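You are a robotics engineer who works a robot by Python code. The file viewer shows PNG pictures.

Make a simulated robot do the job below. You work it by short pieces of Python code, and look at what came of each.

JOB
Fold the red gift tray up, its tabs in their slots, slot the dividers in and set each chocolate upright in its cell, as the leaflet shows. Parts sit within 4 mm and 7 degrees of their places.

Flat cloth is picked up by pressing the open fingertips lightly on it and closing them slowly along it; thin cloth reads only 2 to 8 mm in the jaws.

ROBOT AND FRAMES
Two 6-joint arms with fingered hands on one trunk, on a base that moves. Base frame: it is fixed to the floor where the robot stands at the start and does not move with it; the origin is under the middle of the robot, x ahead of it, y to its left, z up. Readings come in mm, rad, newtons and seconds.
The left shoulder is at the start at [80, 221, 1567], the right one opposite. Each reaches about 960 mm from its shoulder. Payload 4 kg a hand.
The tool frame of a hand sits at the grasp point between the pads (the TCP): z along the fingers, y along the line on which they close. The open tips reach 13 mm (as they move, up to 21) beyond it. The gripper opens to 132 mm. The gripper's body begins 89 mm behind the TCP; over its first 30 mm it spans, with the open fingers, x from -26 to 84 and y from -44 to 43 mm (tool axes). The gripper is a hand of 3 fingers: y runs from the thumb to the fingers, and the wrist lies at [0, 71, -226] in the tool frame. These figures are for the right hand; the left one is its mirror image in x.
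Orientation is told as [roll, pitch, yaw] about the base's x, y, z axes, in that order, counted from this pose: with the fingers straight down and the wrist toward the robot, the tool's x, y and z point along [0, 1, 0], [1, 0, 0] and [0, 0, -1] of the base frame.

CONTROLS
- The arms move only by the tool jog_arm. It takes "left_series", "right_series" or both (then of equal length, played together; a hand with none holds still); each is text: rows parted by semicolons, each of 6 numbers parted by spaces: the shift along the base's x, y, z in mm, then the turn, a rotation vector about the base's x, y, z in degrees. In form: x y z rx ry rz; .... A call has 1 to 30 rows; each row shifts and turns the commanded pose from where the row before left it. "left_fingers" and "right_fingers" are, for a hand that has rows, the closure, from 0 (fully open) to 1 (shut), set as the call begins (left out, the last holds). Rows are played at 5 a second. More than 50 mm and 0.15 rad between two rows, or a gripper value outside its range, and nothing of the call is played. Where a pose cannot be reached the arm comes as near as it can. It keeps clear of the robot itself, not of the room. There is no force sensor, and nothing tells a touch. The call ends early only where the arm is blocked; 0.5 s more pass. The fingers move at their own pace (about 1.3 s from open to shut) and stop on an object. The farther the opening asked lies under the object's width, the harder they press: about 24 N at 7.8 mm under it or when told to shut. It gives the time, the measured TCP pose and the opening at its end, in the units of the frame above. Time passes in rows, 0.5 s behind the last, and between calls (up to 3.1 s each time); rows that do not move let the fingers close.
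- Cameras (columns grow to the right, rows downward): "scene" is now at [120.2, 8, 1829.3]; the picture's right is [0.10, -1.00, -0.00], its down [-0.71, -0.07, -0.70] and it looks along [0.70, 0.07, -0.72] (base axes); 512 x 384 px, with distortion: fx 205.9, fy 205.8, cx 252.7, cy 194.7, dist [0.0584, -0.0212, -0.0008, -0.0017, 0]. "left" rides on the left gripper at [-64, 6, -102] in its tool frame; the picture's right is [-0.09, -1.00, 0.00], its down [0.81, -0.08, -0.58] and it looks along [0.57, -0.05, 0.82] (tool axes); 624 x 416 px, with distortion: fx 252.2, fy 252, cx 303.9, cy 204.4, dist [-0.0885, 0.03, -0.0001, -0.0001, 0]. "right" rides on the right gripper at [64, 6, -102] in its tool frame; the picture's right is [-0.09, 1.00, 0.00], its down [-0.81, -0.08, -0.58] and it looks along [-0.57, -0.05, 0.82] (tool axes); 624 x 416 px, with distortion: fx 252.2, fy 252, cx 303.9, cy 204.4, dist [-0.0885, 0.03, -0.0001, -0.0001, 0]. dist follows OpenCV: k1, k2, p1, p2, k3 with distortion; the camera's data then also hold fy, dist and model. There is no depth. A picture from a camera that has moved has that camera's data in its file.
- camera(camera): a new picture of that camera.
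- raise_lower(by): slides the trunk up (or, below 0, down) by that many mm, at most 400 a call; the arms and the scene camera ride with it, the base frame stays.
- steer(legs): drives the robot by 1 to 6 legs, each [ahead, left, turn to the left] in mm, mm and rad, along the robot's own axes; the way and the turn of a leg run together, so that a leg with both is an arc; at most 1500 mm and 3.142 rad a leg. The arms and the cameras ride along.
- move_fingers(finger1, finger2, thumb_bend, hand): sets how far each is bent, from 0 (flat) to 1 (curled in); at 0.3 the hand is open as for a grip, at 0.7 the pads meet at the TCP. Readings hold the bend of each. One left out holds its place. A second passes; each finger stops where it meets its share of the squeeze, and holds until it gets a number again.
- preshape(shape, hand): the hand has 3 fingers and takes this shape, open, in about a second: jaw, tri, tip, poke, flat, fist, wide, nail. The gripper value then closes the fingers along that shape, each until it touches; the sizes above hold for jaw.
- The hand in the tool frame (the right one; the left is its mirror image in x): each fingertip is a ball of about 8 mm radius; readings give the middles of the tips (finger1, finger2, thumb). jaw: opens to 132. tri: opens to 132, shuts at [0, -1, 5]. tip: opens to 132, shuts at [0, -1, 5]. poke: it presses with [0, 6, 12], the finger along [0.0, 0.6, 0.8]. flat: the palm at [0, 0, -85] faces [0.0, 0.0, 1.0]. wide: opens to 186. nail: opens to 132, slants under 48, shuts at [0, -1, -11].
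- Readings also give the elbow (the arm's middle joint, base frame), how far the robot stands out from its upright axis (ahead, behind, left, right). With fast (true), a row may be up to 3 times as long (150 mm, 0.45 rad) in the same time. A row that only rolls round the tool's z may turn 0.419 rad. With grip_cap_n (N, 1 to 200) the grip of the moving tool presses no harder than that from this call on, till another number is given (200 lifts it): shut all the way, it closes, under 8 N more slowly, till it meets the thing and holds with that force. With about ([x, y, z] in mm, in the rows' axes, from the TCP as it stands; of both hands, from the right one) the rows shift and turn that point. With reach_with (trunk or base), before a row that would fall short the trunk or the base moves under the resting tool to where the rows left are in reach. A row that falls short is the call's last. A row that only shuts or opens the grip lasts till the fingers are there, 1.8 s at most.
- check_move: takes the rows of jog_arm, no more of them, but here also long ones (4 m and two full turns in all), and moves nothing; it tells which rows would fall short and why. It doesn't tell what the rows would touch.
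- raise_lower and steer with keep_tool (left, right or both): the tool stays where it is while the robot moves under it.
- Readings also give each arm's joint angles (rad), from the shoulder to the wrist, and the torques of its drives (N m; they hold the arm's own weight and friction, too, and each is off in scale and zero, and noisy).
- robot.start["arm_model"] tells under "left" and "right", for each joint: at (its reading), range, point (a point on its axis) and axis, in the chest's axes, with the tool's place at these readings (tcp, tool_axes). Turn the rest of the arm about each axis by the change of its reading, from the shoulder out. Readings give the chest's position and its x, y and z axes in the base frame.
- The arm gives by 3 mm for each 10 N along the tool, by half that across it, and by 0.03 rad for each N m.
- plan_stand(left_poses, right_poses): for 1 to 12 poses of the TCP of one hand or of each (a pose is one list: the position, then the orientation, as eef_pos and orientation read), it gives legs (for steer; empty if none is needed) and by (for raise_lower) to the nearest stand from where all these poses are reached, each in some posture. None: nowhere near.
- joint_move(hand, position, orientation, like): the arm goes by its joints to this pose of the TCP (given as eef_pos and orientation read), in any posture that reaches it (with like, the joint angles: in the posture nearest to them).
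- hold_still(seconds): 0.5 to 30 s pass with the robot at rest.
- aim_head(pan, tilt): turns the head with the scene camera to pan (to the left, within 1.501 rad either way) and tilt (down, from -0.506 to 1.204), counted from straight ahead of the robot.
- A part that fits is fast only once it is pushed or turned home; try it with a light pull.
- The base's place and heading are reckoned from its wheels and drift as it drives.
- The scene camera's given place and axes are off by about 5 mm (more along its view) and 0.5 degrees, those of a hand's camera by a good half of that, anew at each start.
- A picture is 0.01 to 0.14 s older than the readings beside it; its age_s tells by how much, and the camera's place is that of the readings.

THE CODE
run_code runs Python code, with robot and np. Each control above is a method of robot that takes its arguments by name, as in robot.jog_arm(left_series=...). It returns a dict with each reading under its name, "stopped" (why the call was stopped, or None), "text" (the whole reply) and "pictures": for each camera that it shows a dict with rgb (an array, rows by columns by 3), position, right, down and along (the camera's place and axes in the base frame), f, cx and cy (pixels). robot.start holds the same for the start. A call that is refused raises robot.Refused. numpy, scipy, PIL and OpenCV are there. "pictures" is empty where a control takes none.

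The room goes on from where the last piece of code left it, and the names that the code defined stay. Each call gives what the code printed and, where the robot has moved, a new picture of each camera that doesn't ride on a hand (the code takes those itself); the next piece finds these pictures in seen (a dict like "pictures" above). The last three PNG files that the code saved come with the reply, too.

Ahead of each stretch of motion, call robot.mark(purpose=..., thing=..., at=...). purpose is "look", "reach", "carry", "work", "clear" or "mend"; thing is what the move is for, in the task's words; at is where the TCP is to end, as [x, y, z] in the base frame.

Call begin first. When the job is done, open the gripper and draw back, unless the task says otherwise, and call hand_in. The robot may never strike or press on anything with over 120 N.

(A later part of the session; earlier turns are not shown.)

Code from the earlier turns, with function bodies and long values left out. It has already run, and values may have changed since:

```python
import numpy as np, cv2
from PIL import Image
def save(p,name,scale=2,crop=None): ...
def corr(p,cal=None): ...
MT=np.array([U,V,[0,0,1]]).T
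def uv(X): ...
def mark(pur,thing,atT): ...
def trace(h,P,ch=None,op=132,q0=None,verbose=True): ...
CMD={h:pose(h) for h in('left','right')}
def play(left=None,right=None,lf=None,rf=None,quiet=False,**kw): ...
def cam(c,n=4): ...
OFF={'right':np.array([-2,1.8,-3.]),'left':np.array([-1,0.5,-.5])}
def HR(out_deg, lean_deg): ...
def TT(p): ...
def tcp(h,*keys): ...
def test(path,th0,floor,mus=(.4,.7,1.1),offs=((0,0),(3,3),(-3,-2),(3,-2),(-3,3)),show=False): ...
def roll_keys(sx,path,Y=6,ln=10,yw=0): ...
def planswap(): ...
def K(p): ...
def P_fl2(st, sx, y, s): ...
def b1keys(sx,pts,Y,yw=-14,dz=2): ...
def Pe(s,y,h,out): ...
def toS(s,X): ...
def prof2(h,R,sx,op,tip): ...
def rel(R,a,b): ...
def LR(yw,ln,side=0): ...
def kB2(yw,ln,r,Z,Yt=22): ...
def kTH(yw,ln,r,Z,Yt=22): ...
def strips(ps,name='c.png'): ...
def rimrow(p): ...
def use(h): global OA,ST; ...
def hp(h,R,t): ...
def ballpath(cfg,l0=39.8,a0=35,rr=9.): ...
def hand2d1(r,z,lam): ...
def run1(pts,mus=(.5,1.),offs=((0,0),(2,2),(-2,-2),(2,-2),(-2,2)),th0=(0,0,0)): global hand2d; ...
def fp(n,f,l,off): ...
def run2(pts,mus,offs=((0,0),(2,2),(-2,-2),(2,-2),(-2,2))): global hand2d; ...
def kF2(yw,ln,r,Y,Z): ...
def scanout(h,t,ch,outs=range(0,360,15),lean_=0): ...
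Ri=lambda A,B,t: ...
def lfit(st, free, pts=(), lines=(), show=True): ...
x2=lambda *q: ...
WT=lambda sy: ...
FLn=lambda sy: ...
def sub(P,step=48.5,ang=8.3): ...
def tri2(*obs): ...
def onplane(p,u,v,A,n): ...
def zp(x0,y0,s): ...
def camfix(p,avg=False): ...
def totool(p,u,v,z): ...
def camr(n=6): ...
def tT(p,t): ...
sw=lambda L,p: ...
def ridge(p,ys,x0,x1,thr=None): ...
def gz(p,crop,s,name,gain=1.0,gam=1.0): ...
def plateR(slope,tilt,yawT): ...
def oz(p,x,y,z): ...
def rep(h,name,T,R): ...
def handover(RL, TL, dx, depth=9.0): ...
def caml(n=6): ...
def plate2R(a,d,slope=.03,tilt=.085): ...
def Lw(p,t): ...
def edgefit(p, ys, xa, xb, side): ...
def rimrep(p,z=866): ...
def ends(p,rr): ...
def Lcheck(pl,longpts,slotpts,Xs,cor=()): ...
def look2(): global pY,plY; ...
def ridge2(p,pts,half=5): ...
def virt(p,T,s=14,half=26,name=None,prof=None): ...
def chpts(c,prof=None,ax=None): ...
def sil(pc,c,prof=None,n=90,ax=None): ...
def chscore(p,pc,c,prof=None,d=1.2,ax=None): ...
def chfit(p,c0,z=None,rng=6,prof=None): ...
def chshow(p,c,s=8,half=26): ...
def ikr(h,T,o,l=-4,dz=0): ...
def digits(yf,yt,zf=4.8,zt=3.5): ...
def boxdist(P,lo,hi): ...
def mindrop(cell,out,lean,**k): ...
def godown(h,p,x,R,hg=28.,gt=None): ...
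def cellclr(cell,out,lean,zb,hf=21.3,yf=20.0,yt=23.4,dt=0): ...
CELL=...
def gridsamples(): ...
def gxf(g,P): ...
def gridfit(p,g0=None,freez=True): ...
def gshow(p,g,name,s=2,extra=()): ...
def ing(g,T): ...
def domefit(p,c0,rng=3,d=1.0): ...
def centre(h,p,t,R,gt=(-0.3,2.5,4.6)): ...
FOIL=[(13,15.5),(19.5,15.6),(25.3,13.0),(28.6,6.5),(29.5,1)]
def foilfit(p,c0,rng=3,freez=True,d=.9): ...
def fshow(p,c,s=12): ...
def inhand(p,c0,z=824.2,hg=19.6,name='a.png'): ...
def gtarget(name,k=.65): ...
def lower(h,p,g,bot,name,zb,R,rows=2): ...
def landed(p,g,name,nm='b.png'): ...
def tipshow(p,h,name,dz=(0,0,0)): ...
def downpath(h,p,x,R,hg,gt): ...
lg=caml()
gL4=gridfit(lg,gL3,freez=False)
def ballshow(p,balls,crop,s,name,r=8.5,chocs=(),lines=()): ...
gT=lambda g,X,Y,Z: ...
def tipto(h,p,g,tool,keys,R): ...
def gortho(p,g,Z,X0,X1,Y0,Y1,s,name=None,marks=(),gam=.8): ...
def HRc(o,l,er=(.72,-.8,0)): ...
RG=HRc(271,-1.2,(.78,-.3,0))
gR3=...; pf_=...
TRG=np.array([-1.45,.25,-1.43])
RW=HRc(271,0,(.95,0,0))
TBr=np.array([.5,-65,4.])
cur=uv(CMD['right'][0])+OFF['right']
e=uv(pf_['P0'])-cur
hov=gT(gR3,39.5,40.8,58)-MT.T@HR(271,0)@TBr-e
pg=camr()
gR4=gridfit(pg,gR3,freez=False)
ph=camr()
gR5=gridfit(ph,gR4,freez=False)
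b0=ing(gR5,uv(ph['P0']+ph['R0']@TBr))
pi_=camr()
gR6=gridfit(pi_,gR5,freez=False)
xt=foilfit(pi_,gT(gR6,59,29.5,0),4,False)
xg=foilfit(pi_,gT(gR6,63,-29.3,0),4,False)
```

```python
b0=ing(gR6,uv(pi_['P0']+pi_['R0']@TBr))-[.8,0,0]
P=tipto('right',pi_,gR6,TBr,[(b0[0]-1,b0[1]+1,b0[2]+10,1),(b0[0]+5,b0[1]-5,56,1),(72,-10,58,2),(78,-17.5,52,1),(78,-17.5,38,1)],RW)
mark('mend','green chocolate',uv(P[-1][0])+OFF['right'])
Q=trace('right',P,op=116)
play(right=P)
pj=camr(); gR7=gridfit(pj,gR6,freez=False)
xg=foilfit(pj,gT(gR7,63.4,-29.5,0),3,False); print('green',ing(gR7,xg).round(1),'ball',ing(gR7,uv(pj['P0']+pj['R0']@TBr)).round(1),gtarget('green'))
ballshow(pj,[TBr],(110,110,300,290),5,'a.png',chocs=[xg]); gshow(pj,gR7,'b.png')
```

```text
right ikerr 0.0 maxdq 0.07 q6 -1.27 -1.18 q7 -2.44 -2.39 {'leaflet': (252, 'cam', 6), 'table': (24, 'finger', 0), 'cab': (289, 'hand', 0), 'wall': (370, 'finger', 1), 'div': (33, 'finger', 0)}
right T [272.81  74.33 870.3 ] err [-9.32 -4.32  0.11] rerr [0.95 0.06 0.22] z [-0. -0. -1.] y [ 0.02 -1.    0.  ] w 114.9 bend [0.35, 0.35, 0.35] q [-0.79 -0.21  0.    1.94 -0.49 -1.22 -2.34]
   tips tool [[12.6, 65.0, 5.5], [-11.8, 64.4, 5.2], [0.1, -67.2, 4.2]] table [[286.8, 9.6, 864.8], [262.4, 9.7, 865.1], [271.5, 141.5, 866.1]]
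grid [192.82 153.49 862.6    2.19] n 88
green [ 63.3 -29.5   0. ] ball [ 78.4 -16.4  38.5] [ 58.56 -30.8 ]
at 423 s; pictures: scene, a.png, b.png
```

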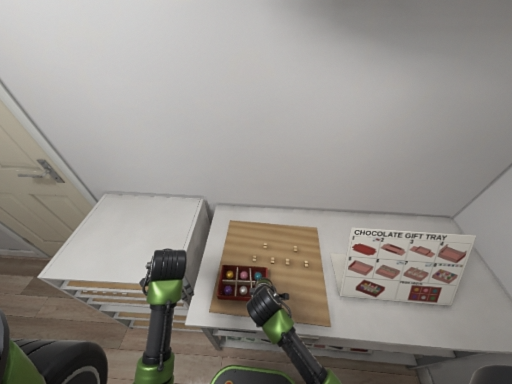

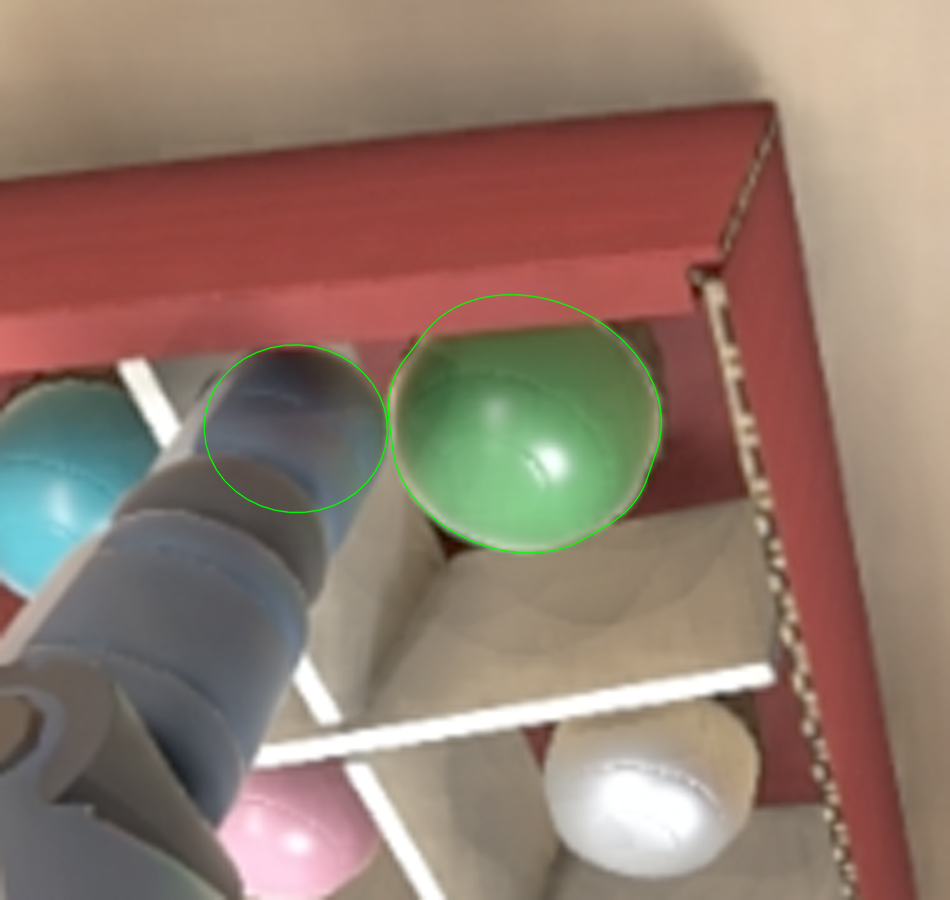

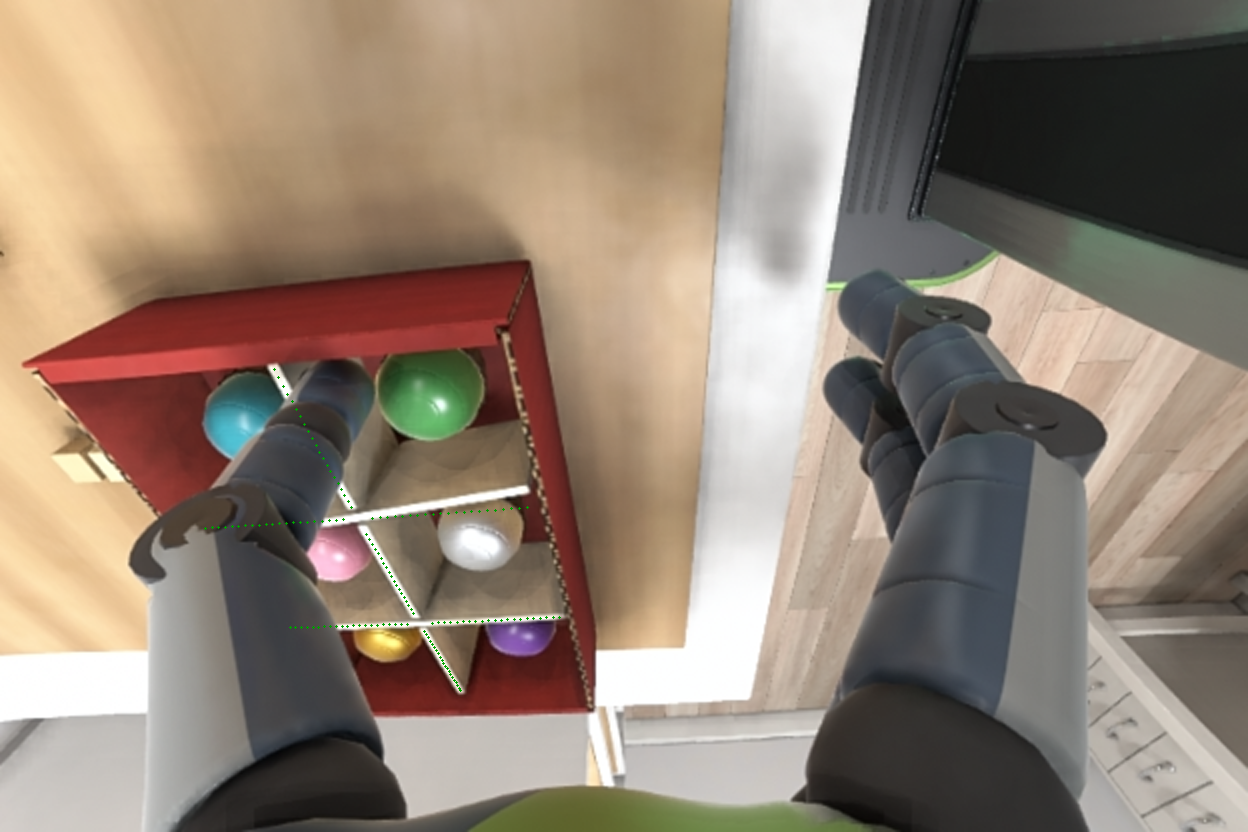

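```python
play(right=tipto('right',pj,gR7,TBr,[(78.2,-18.7,32.3,1),(72.3,-19.3,32,3)],RW))
pk=camr(); gR8=gridfit(pk,gR7,freez=False)
xg=foilfit(pk,gT(gR8,59.5,-31,0),4,False); print('green',ing(gR8,xg).round(1),'ball',ing(gR8,uv(pk['P0']+pk['R0']@TBr)).round(1),gtarget('green'))
ballshow(pk,[TBr],(110,110,300,290),5,'a.png',chocs=[xg])
```

```text
right T [266.9   71.18 863.6 ] err [-9.28 -4.34 -0.1 ] rerr [ 0.95 -0.06  0.22] z [ 0.  0. -1.] y [ 0.02 -1.    0.  ] w 114.9 bend [0.35, 0.35, 0.35] q [-0.81 -0.21  0.    1.91 -0.51 -1.21 -2.3 ]
   tips tool [[12.6, 65.0, 5.5], [-11.8, 64.4, 5.2], [0.1, -67.2, 4.2]] table [[280.9, 6.5, 858.1], [256.5, 6.5, 858.4], [265.6, 138.4, 859.4]]
grid [192.59 153.85 862.6    2.2 ] n 79
green [ 57. -32.   0.] ball [ 72.2 -19.9  31.6] [ 58.56 -30.8 ]
at 424 s; pictures: scene, a.png
```

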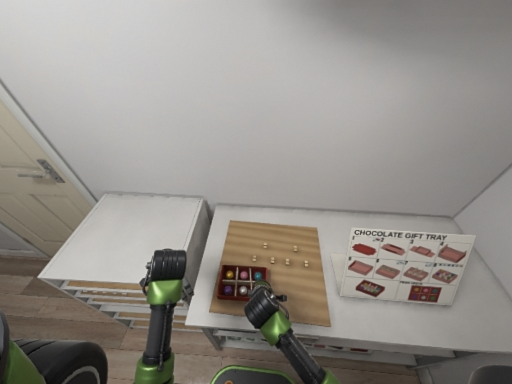

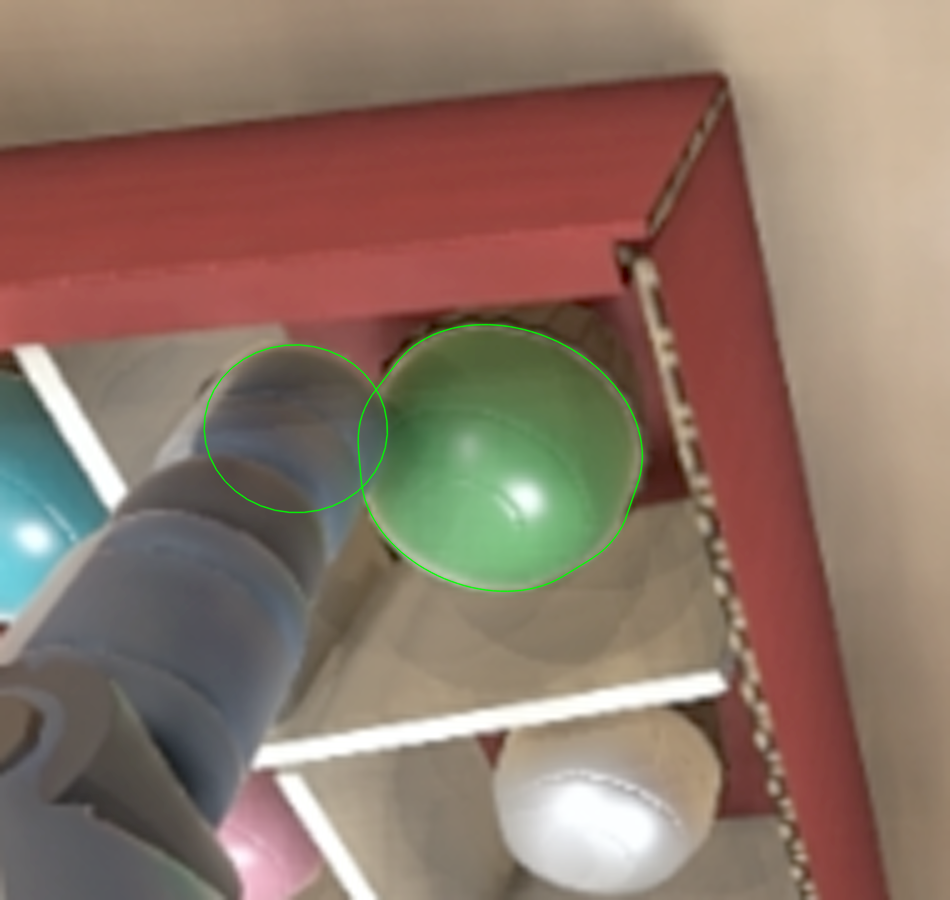

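```python
b0=ing(gR8,uv(pk['P0']+pk['R0']@TBr))
P=tipto('right',pk,gR8,TBr,[(b0[0]+1.5,b0[1]+1,b0[2]+9,1),(66,-27,49,1),(50.5,-45.5,48,2),(49,-47.5,37.5,1)],RW)
mark('mend','short divider',uv(P[-1][0])+OFF['right'])
play(right=P)
pl_=camr(); gR9=gridfit(pl_,gR8,freez=False)
xg=foilfit(pl_,gT(gR9,58,-31.5,0),3,False); print('green',ing(gR9,xg).round(1),'ball',ing(gR9,uv(pl_['P0']+pl_['R0']@TBr)).round(1),gtarget('green'))
ballshow(pl_,[TBr],(60,90,300,290),5,'a.png',chocs=[xg]); gshow(pl_,gR9,'b.png')
```

```text
right T [244.81  43.76 867.7 ] err [-9.28 -3.27 -1.94] rerr [0.95 0.06 0.22] z [-0. -0. -1.] y [ 0.02 -1.    0.  ] w 114.9 bend [0.35, 0.35, 0.35] q [-0.93 -0.21  0.    1.93 -0.55 -1.28 -2.21]
   tips tool [[12.6, 65.0, 5.5], [-11.8, 64.4, 5.2], [0.1, -67.2, 4.2]] table [[258.8, -21.0, 862.2], [234.4, -20.9, 862.5], [243.5, 110.9, 863.5]]
grid [192.82 153.86 862.6    2.12] n 67
green [ 56.6 -31.8   0. ] ball [ 48.8 -46.4  37. ] [ 58.56 -30.8 ]
at 425 s; pictures: scene, a.png, b.png
```

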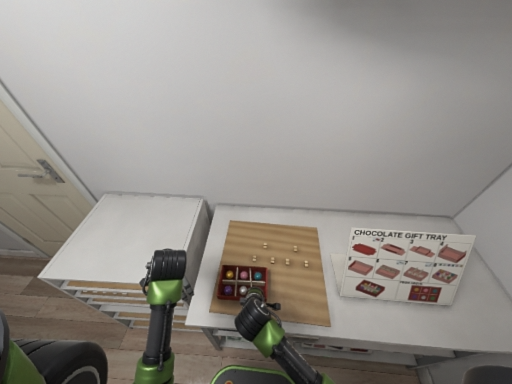

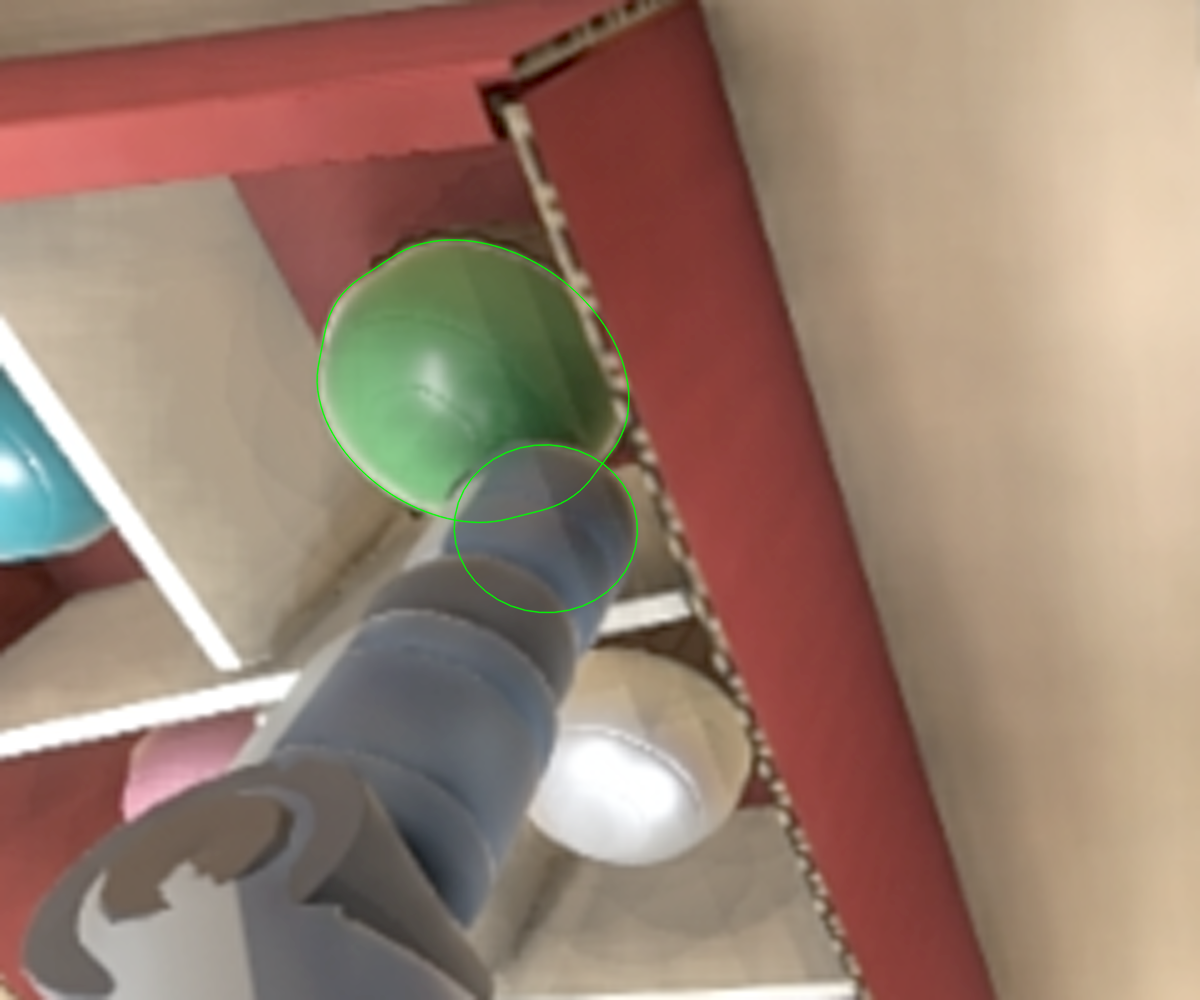

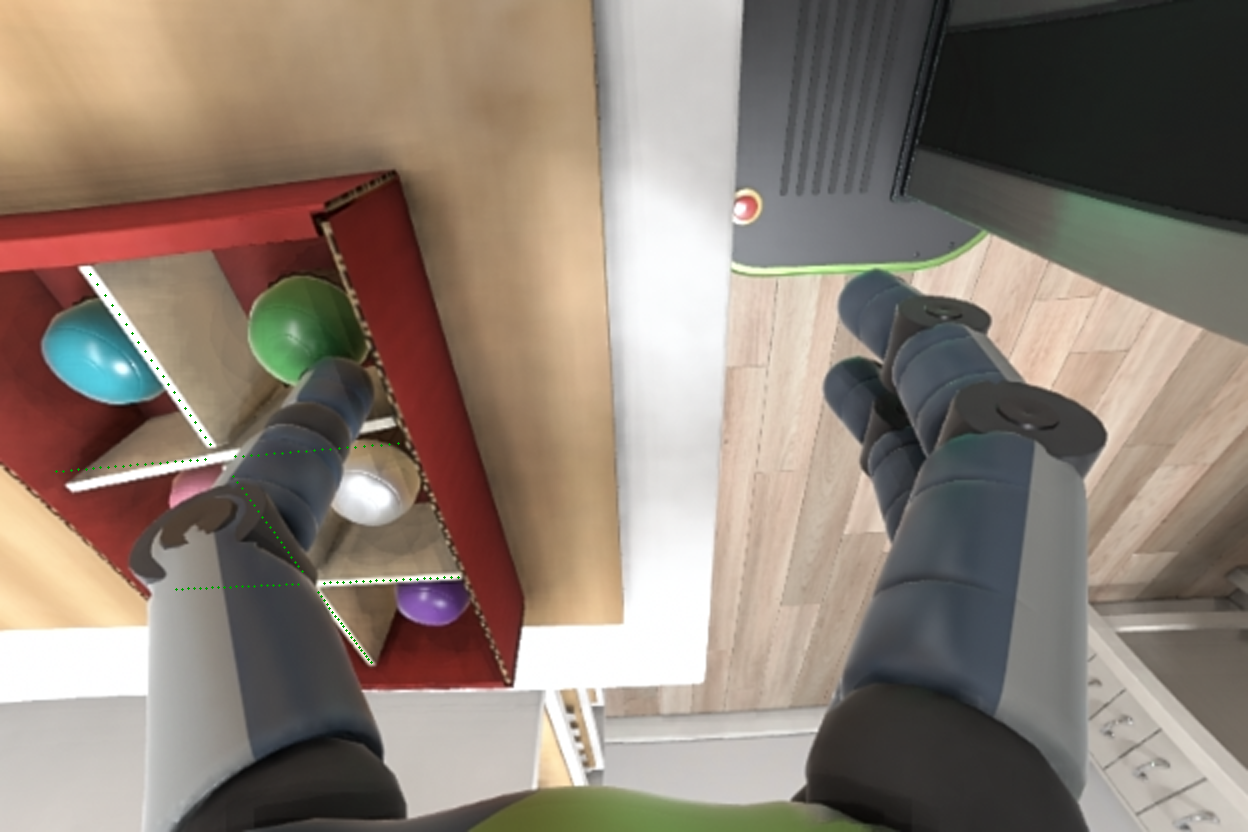

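```python
play(right=tipto('right',pl_,gR9,TBr,[(45.5,-47,36,1),(38.6,-47,35.5,3)],RW))
pm=camr(); gRa=gridfit(pm,gR9,freez=False); print('ball',ing(gRa,uv(pm['P0']+pm['R0']@TBr)).round(1))
gshow(pm,gRa,'b.png'); gortho(pm,gRa,35.7,-100,110,-75,70,5,'a.png',marks=[(30,0),(87,0),(30,-57),(-30,-57),(30,57),(-30,57),(-87,0)]);
```

```text
right T [235.48  42.25 866.4 ] err [-8.48 -3.8  -1.72] rerr [0.95 0.06 0.22] z [-0. -0. -1.] y [ 0.02 -1.    0.  ] w 114.9 bend [0.35, 0.35, 0.35] q [-0.95 -0.19  0.    1.91 -0.56 -1.29 -2.19]
   tips tool [[12.6, 65.0, 5.5], [-11.8, 64.4, 5.2], [0.1, -67.2, 4.2]] table [[249.4, -22.5, 860.9], [225.0, -22.4, 861.2], [234.1, 109.4, 862.2]]
grid [192.51 152.98 862.6    2.16] n 85
ball [ 39.9 -46.7  35.8]
at 427 s; pictures: scene, b.png, a.png
```

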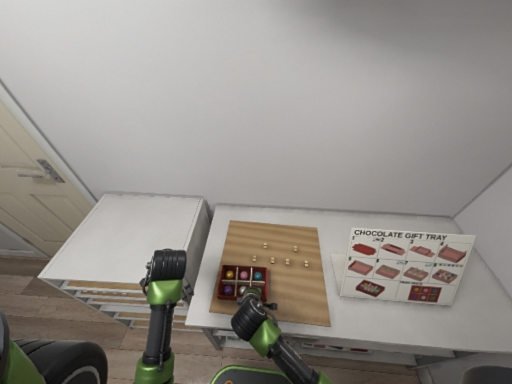

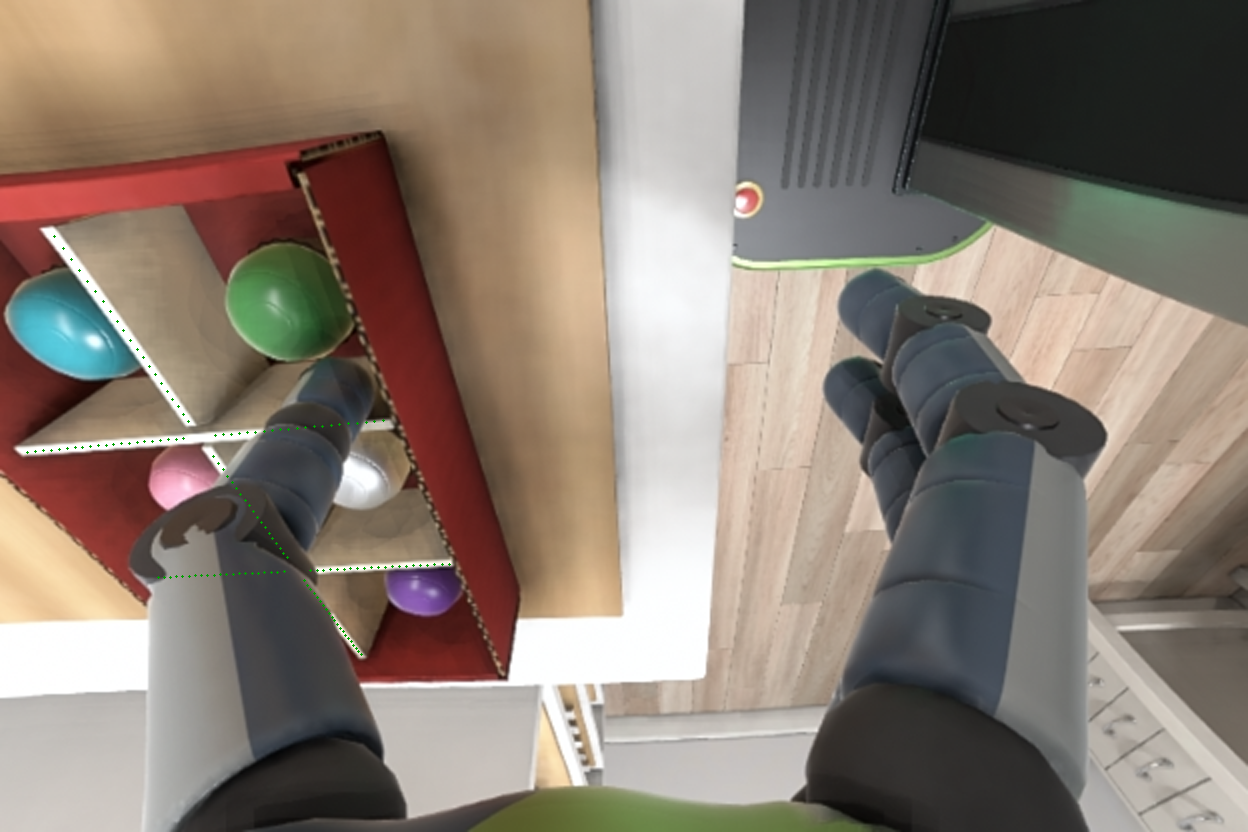

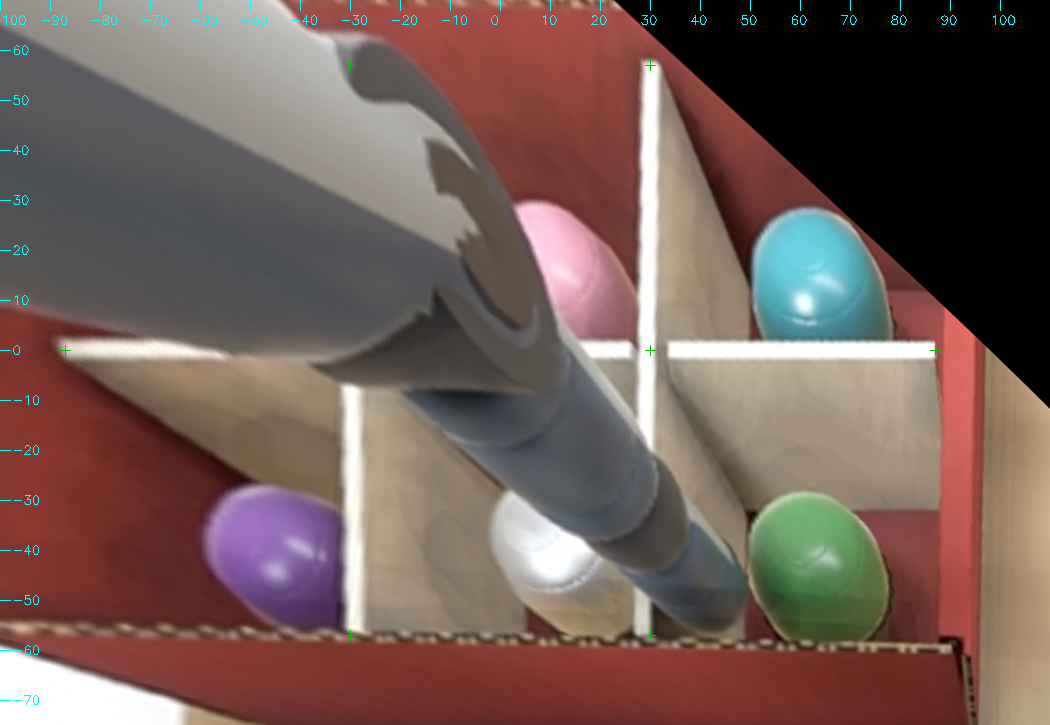

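```python
b0=ing(gRa,uv(pm['P0']+pm['R0']@TBr))
P=tipto('right',pm,gRa,TBr,[(b0[0]+2.5,b0[1],b0[2]+4,1),(b0[0]+4,b0[1]+3,62,1),(38,25,92,2),(36,50,96,1)],RW)
mark('clear','short divider',uv(P[-1][0])+OFF['right'])
play(right=P)
pn=camr(10); gF=gridfit(pn,gRa,freez=True); gF0=gridfit(pn,gRa,freez=False); save(pn,'b.png',2)
gortho(pn,gF,35.7,-105,110,-75,75,5,'a.png',marks=[(30,0),(87,0),(30,-57),(-30,-57),(30,57),(-30,57),(-87,0)]);
```

```text
right T [227.98 139.02 926.7 ] err [-8.44 -3.55 -1.64] rerr [0.83 0.06 0.22] z [-0. -0. -1.] y [ 0.02 -1.    0.  ] w 114.9 bend [0.35, 0.35, 0.35] q [-0.75  0.01  0.    1.88 -0.45 -1.35 -2.44]
   tips tool [[12.6, 65.0, 5.5], [-11.8, 64.4, 5.2], [0.1, -67.2, 4.2]] table [[242.0, 74.3, 921.3], [217.5, 74.4, 921.6], [226.7, 206.2, 922.4]]
grid [192.3  154.39 864.1    2.11] n 145
grid [191.47 154.6  862.6    2.11] n 145
at 428 s; pictures: scene, b.png, a.png
```

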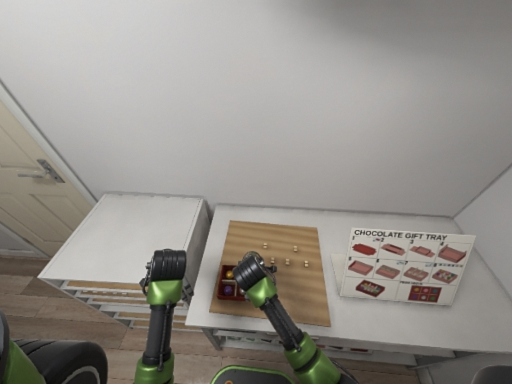

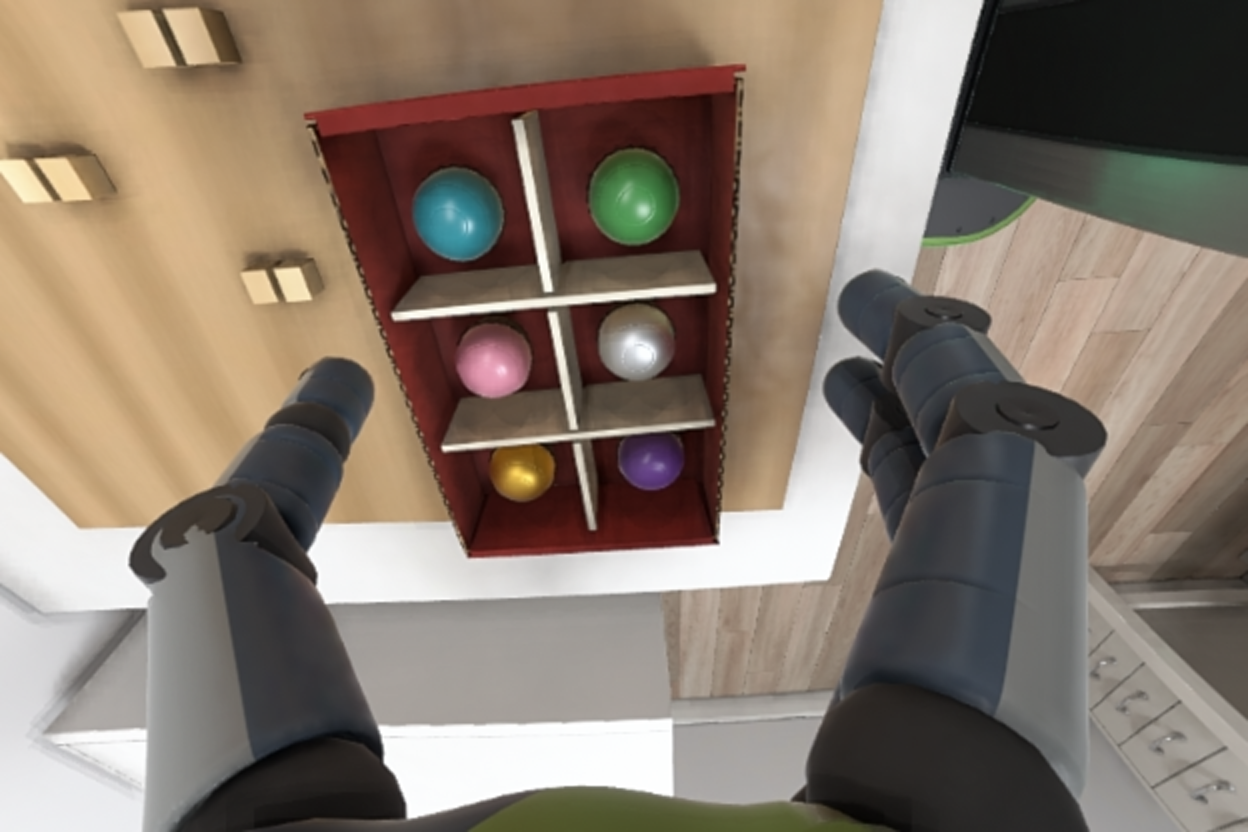

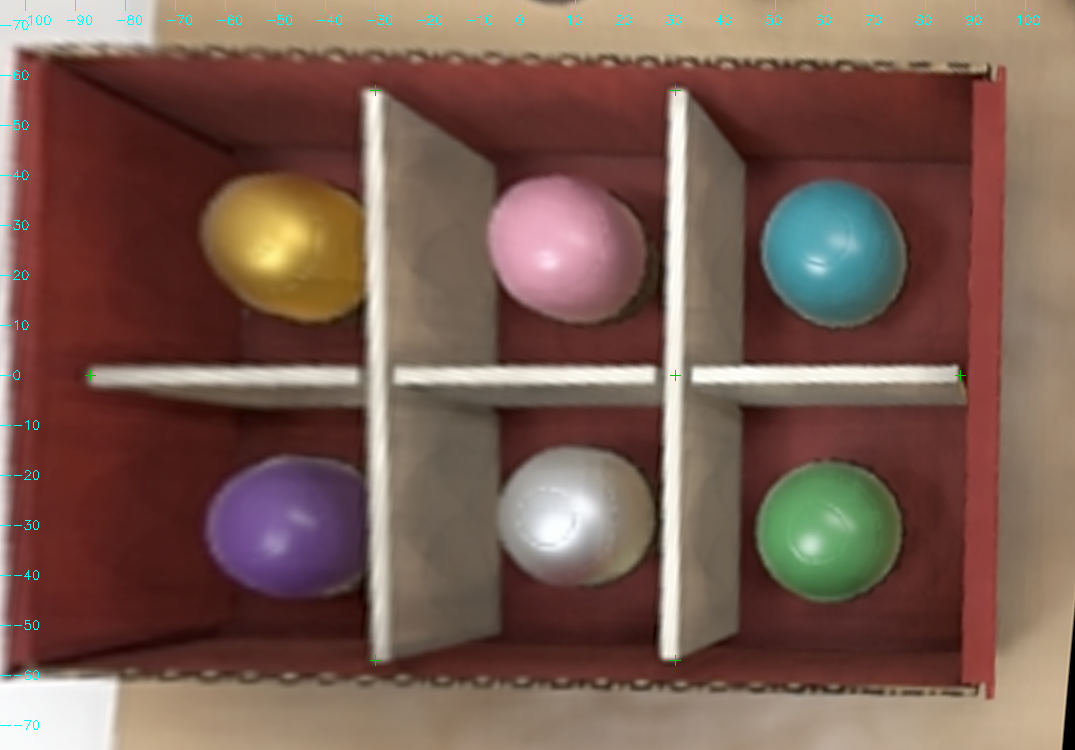

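```python
y=np.radians(TRG[2]); Rz2=np.array([[np.cos(y),-np.sin(y)],[np.sin(y),np.cos(y)]])
ims=[]
for g_ in (gF,gF0):
    for nm in CELL:
        x=foilfit(pn,gT(g_,*gtarget(nm),0),4,False); a=ing(g_,x)[:2]; t=Rz2.T@(a-TRG[:2])
        print('%-7s grid'%nm,a.round(1),'err in grid %.1f'%np.linalg.norm(a-CELL[nm]),'tray',(t-CELL[nm]).round(1),'%.1f'%np.linalg.norm(t-CELL[nm]))
        if g_ is gF: ims.append(virt(pn,x+[0,0,15],s=8,half=22,prof=[(x[2]+z,r) for z,r in FOIL[:3]]))
Image.fromarray(np.vstack([np.hstack(ims[:3]),np.hstack(ims[3:])])).save('a.png')
gortho(pn,gF,40.0,-105,110,-75,75,5,'b.png')
sc=cam('scene',10); save(sc,'c.png',8,(335,222,485,312))
```

```text
gold    grid [-61.3  31.4] err in grid 1.9 tray [-0.6 -0.3] 0.7
pink    grid [-1.3 31. ] err in grid 1.6 tray [-0.6  0.8] 1.0
teal    grid [57.9 30.1] err in grid 2.1 tray [-1.5  1.3] 2.0
purple  grid [-60.3 -30.6] err in grid 0.7 tray [ 1.9 -2.4] 3.0
silver  grid [  0.5 -28.4] err in grid 1.7 tray [2.7 1.4] 3.0
green   grid [ 56.8 -31.7] err in grid 3.6 tray [-1.  -0.5] 1.1
gold    grid [-61.7  31.6] err in grid 2.3 tray [-1.  -0.1] 1.0
pink    grid [-1.2 31.2] err in grid 1.7 tray [-0.5  1. ] 1.1
teal    grid [58.4 30.3] err in grid 1.7 tray [-1.   1.5] 1.8
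purple  grid [-60.9 -30.9] err in grid 1.3 tray [ 1.3 -2.6] 2.9
silver  grid [  0.6 -28.7] err in grid 1.5 tray [2.8 1.1] 3.0
green   grid [ 57.3 -31.9] err in grid 3.3 tray [-0.5 -0.7] 0.8
at 428 s; pictures: a.png, b.png, c.png
```

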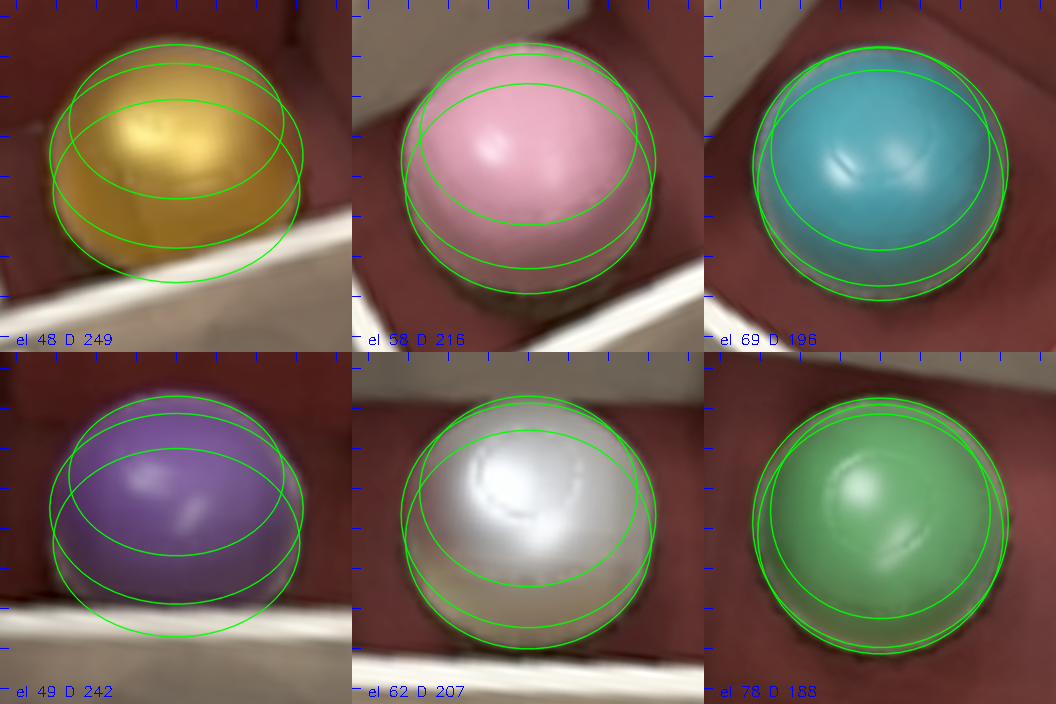

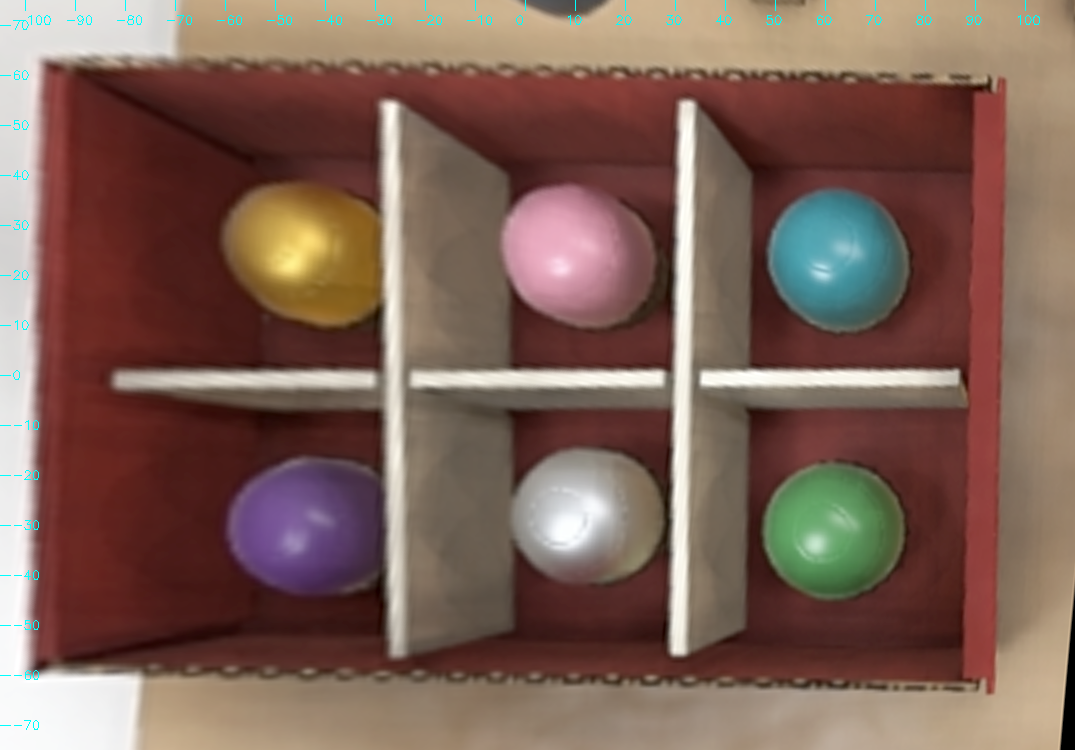

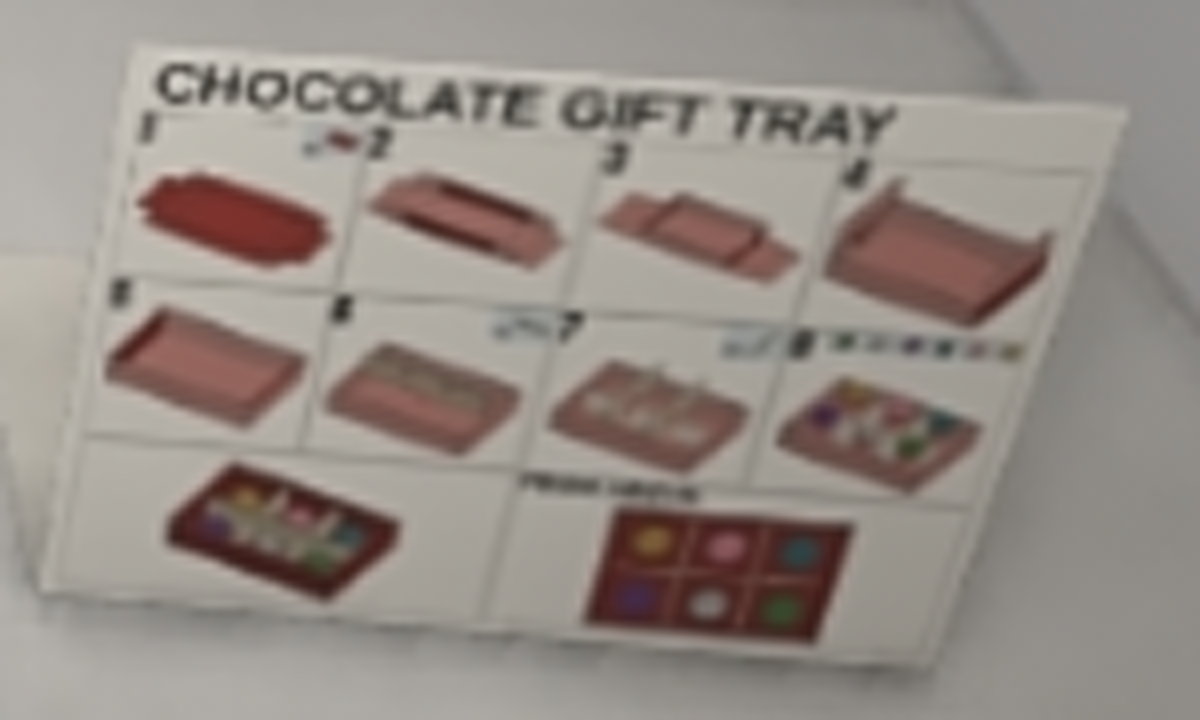

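```python
def enh(im,lo=20,hi=130):
    return np.clip((im.astype(float)-lo)/(hi-lo)*255,0,255).astype(np.uint8)
def floorview(p,g,name):
    im=gortho(p,g,0,-110,110,-75,75,5,gam=1.); r=enh(im[...,0],40,150); out=np.stack([r,r,r],-1); m=(im[...,1]==255)&(im[...,2]==255)&(im[...,0]==0); out[m]=(0,255,255)
    y=np.radians(TRG[2]); Rz2=np.array([[np.cos(y),-np.sin(y)],[np.sin(y),np.cos(y)]])
    for a in [(sx*90,yy) for sx in(-1,1) for yy in (-45,-20,20,45)]+[(xx,sy*59.7) for sy in(-1,1) for xx in (-75,-45,-15,15,45,75)]:
        q=Rz2@a+TRG[:2]; cv2.circle(out,(int(round((q[0]+110)*5)),int(round((75-q[1])*5))),2,(0,255,0),-1)
    Image.fromarray(out).save(name); print(ing(g,uv(corr(p)['position'])).round(0))
floorview(pn,gF0,'a.png'); floorview(lg,gL4,'b.png'); floorview(pg,gR4,'c.png')
```

```text
[ 98. -27. 200.]
[-102. -106.  167.]
[ 99. -36. 164.]
at 428 s; pictures: a.png, b.png, c.png
```

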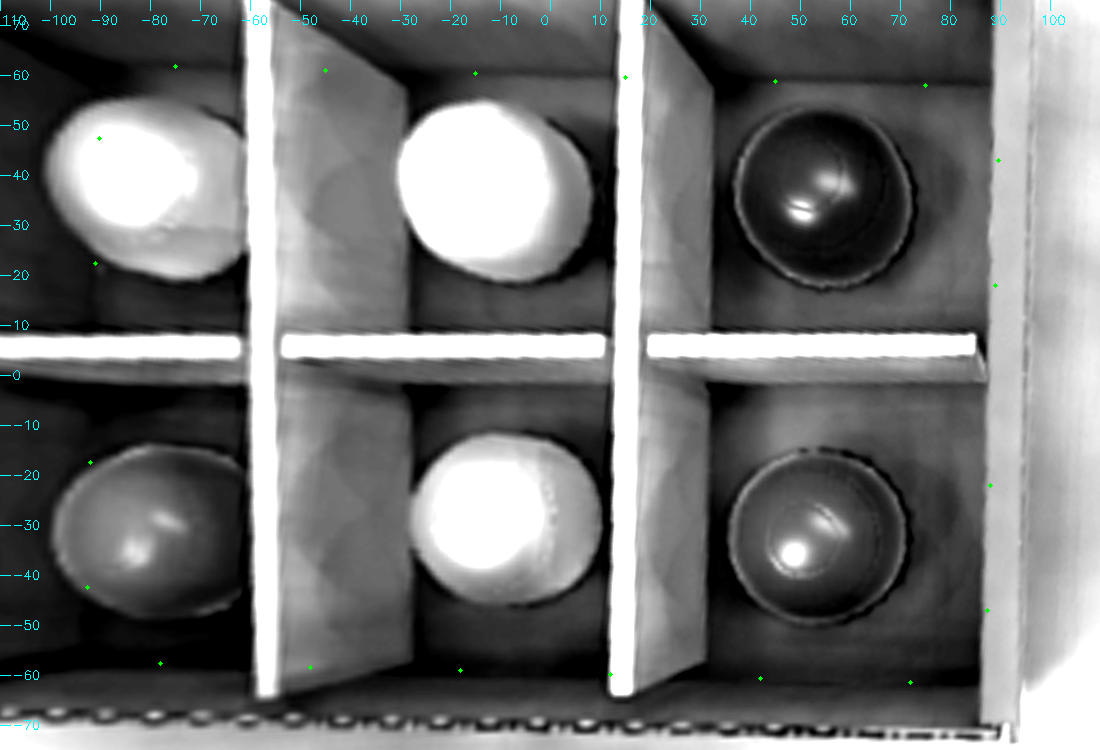

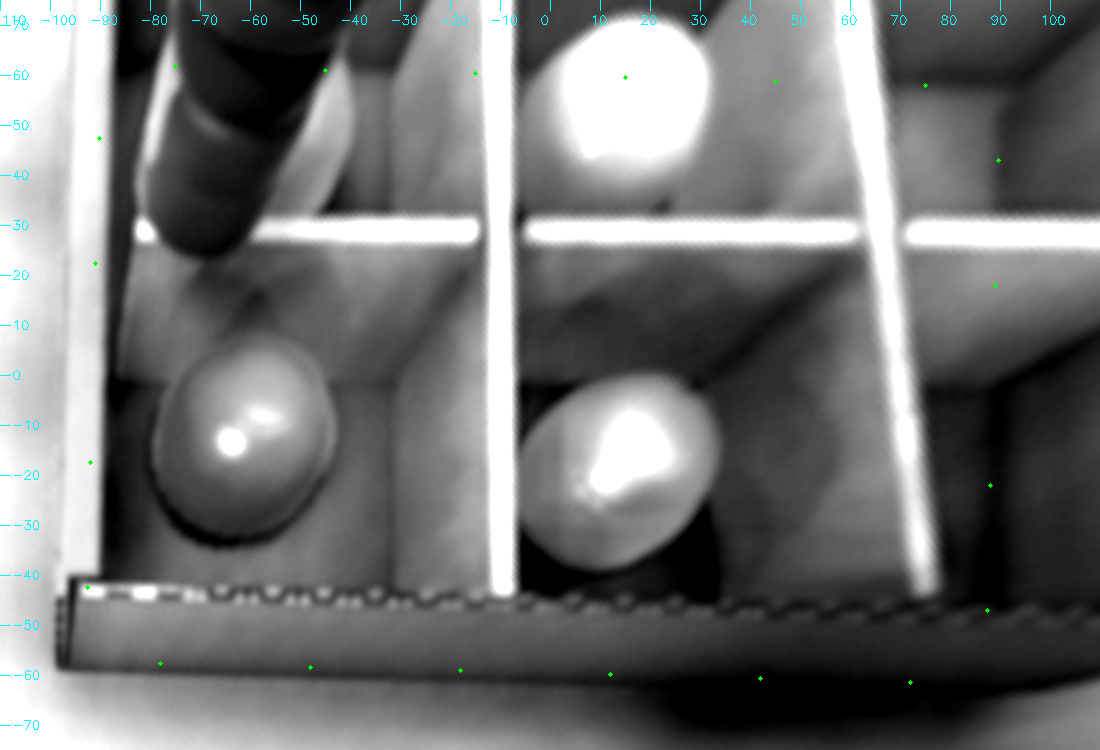

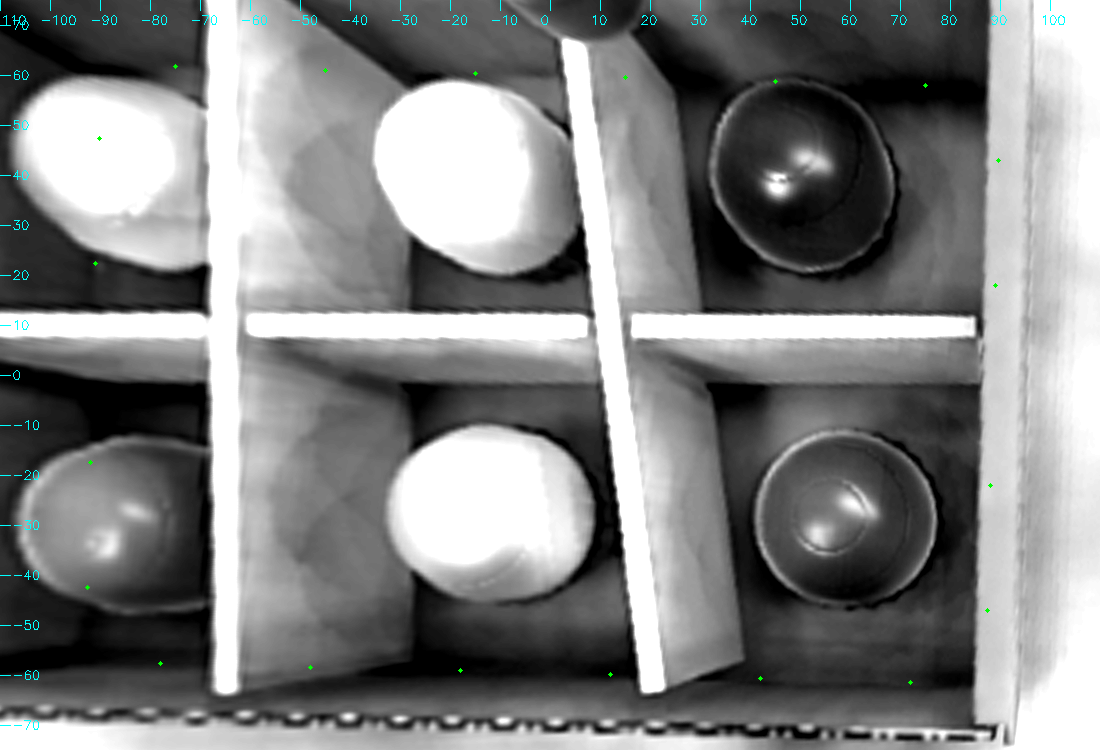

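```python
cur=uv(CMD['right'][0])+OFF['right']; tg=np.array([400,70,1010.])
P=tcp('right',(RW,cur+[18,-6,28],1),(HRc(262,0),tg+[-18,8,-4],4),(HRc(261,0),tg,1))
Q=trace('right',P,op=132); print(max(np.linalg.norm(a[0]-b[0]) for a,b in zip(P[:-1],P[1:])))
mark('clear','red gift tray',tg)
play(right=P,rf=0)
sc=cam('scene',10); save(sc,'a.png',8,(195,205,345,335)); pz=camr(); save(pz,'b.png',2); lz=caml(); save(lz,'c.png',2)
```

```text
right ikerr 0.0 maxdq 0.11 q6 -1.52 -1.36 q7 -2.69 -2.48 {'leaflet': (181, 'finger', 6), 'table': (89, 'finger', 0), 'cab': (294, 'finger', 0), 'wall': (357, 'finger', 0), 'div': (59, 'finger', 0)}
39.03378141944069
right T [ 397.06   63.78 1007.  ] err [-10.94  -4.72  -2.2 ] rerr [ 0.65 -0.15  0.36] z [-0.01 -0.   -1.  ] y [-0.15 -0.99  0.  ] w 131.4 bend [0.3, 0.3, 0.3] q [-0.45 -0.33  0.    2.44 -0.36 -1.51 -2.64]
   tips tool [[11.3, 74.2, 4.7], [-13.1, 73.5, 4.7], [-0.4, -75.0, 3.4]] table [[397.0, -11.3, 1002.4], [373.0, -6.9, 1002.7], [407.9, 138.0, 1003.4]]
at 430 s; pictures: scene, a.png, b.png, c.png
```

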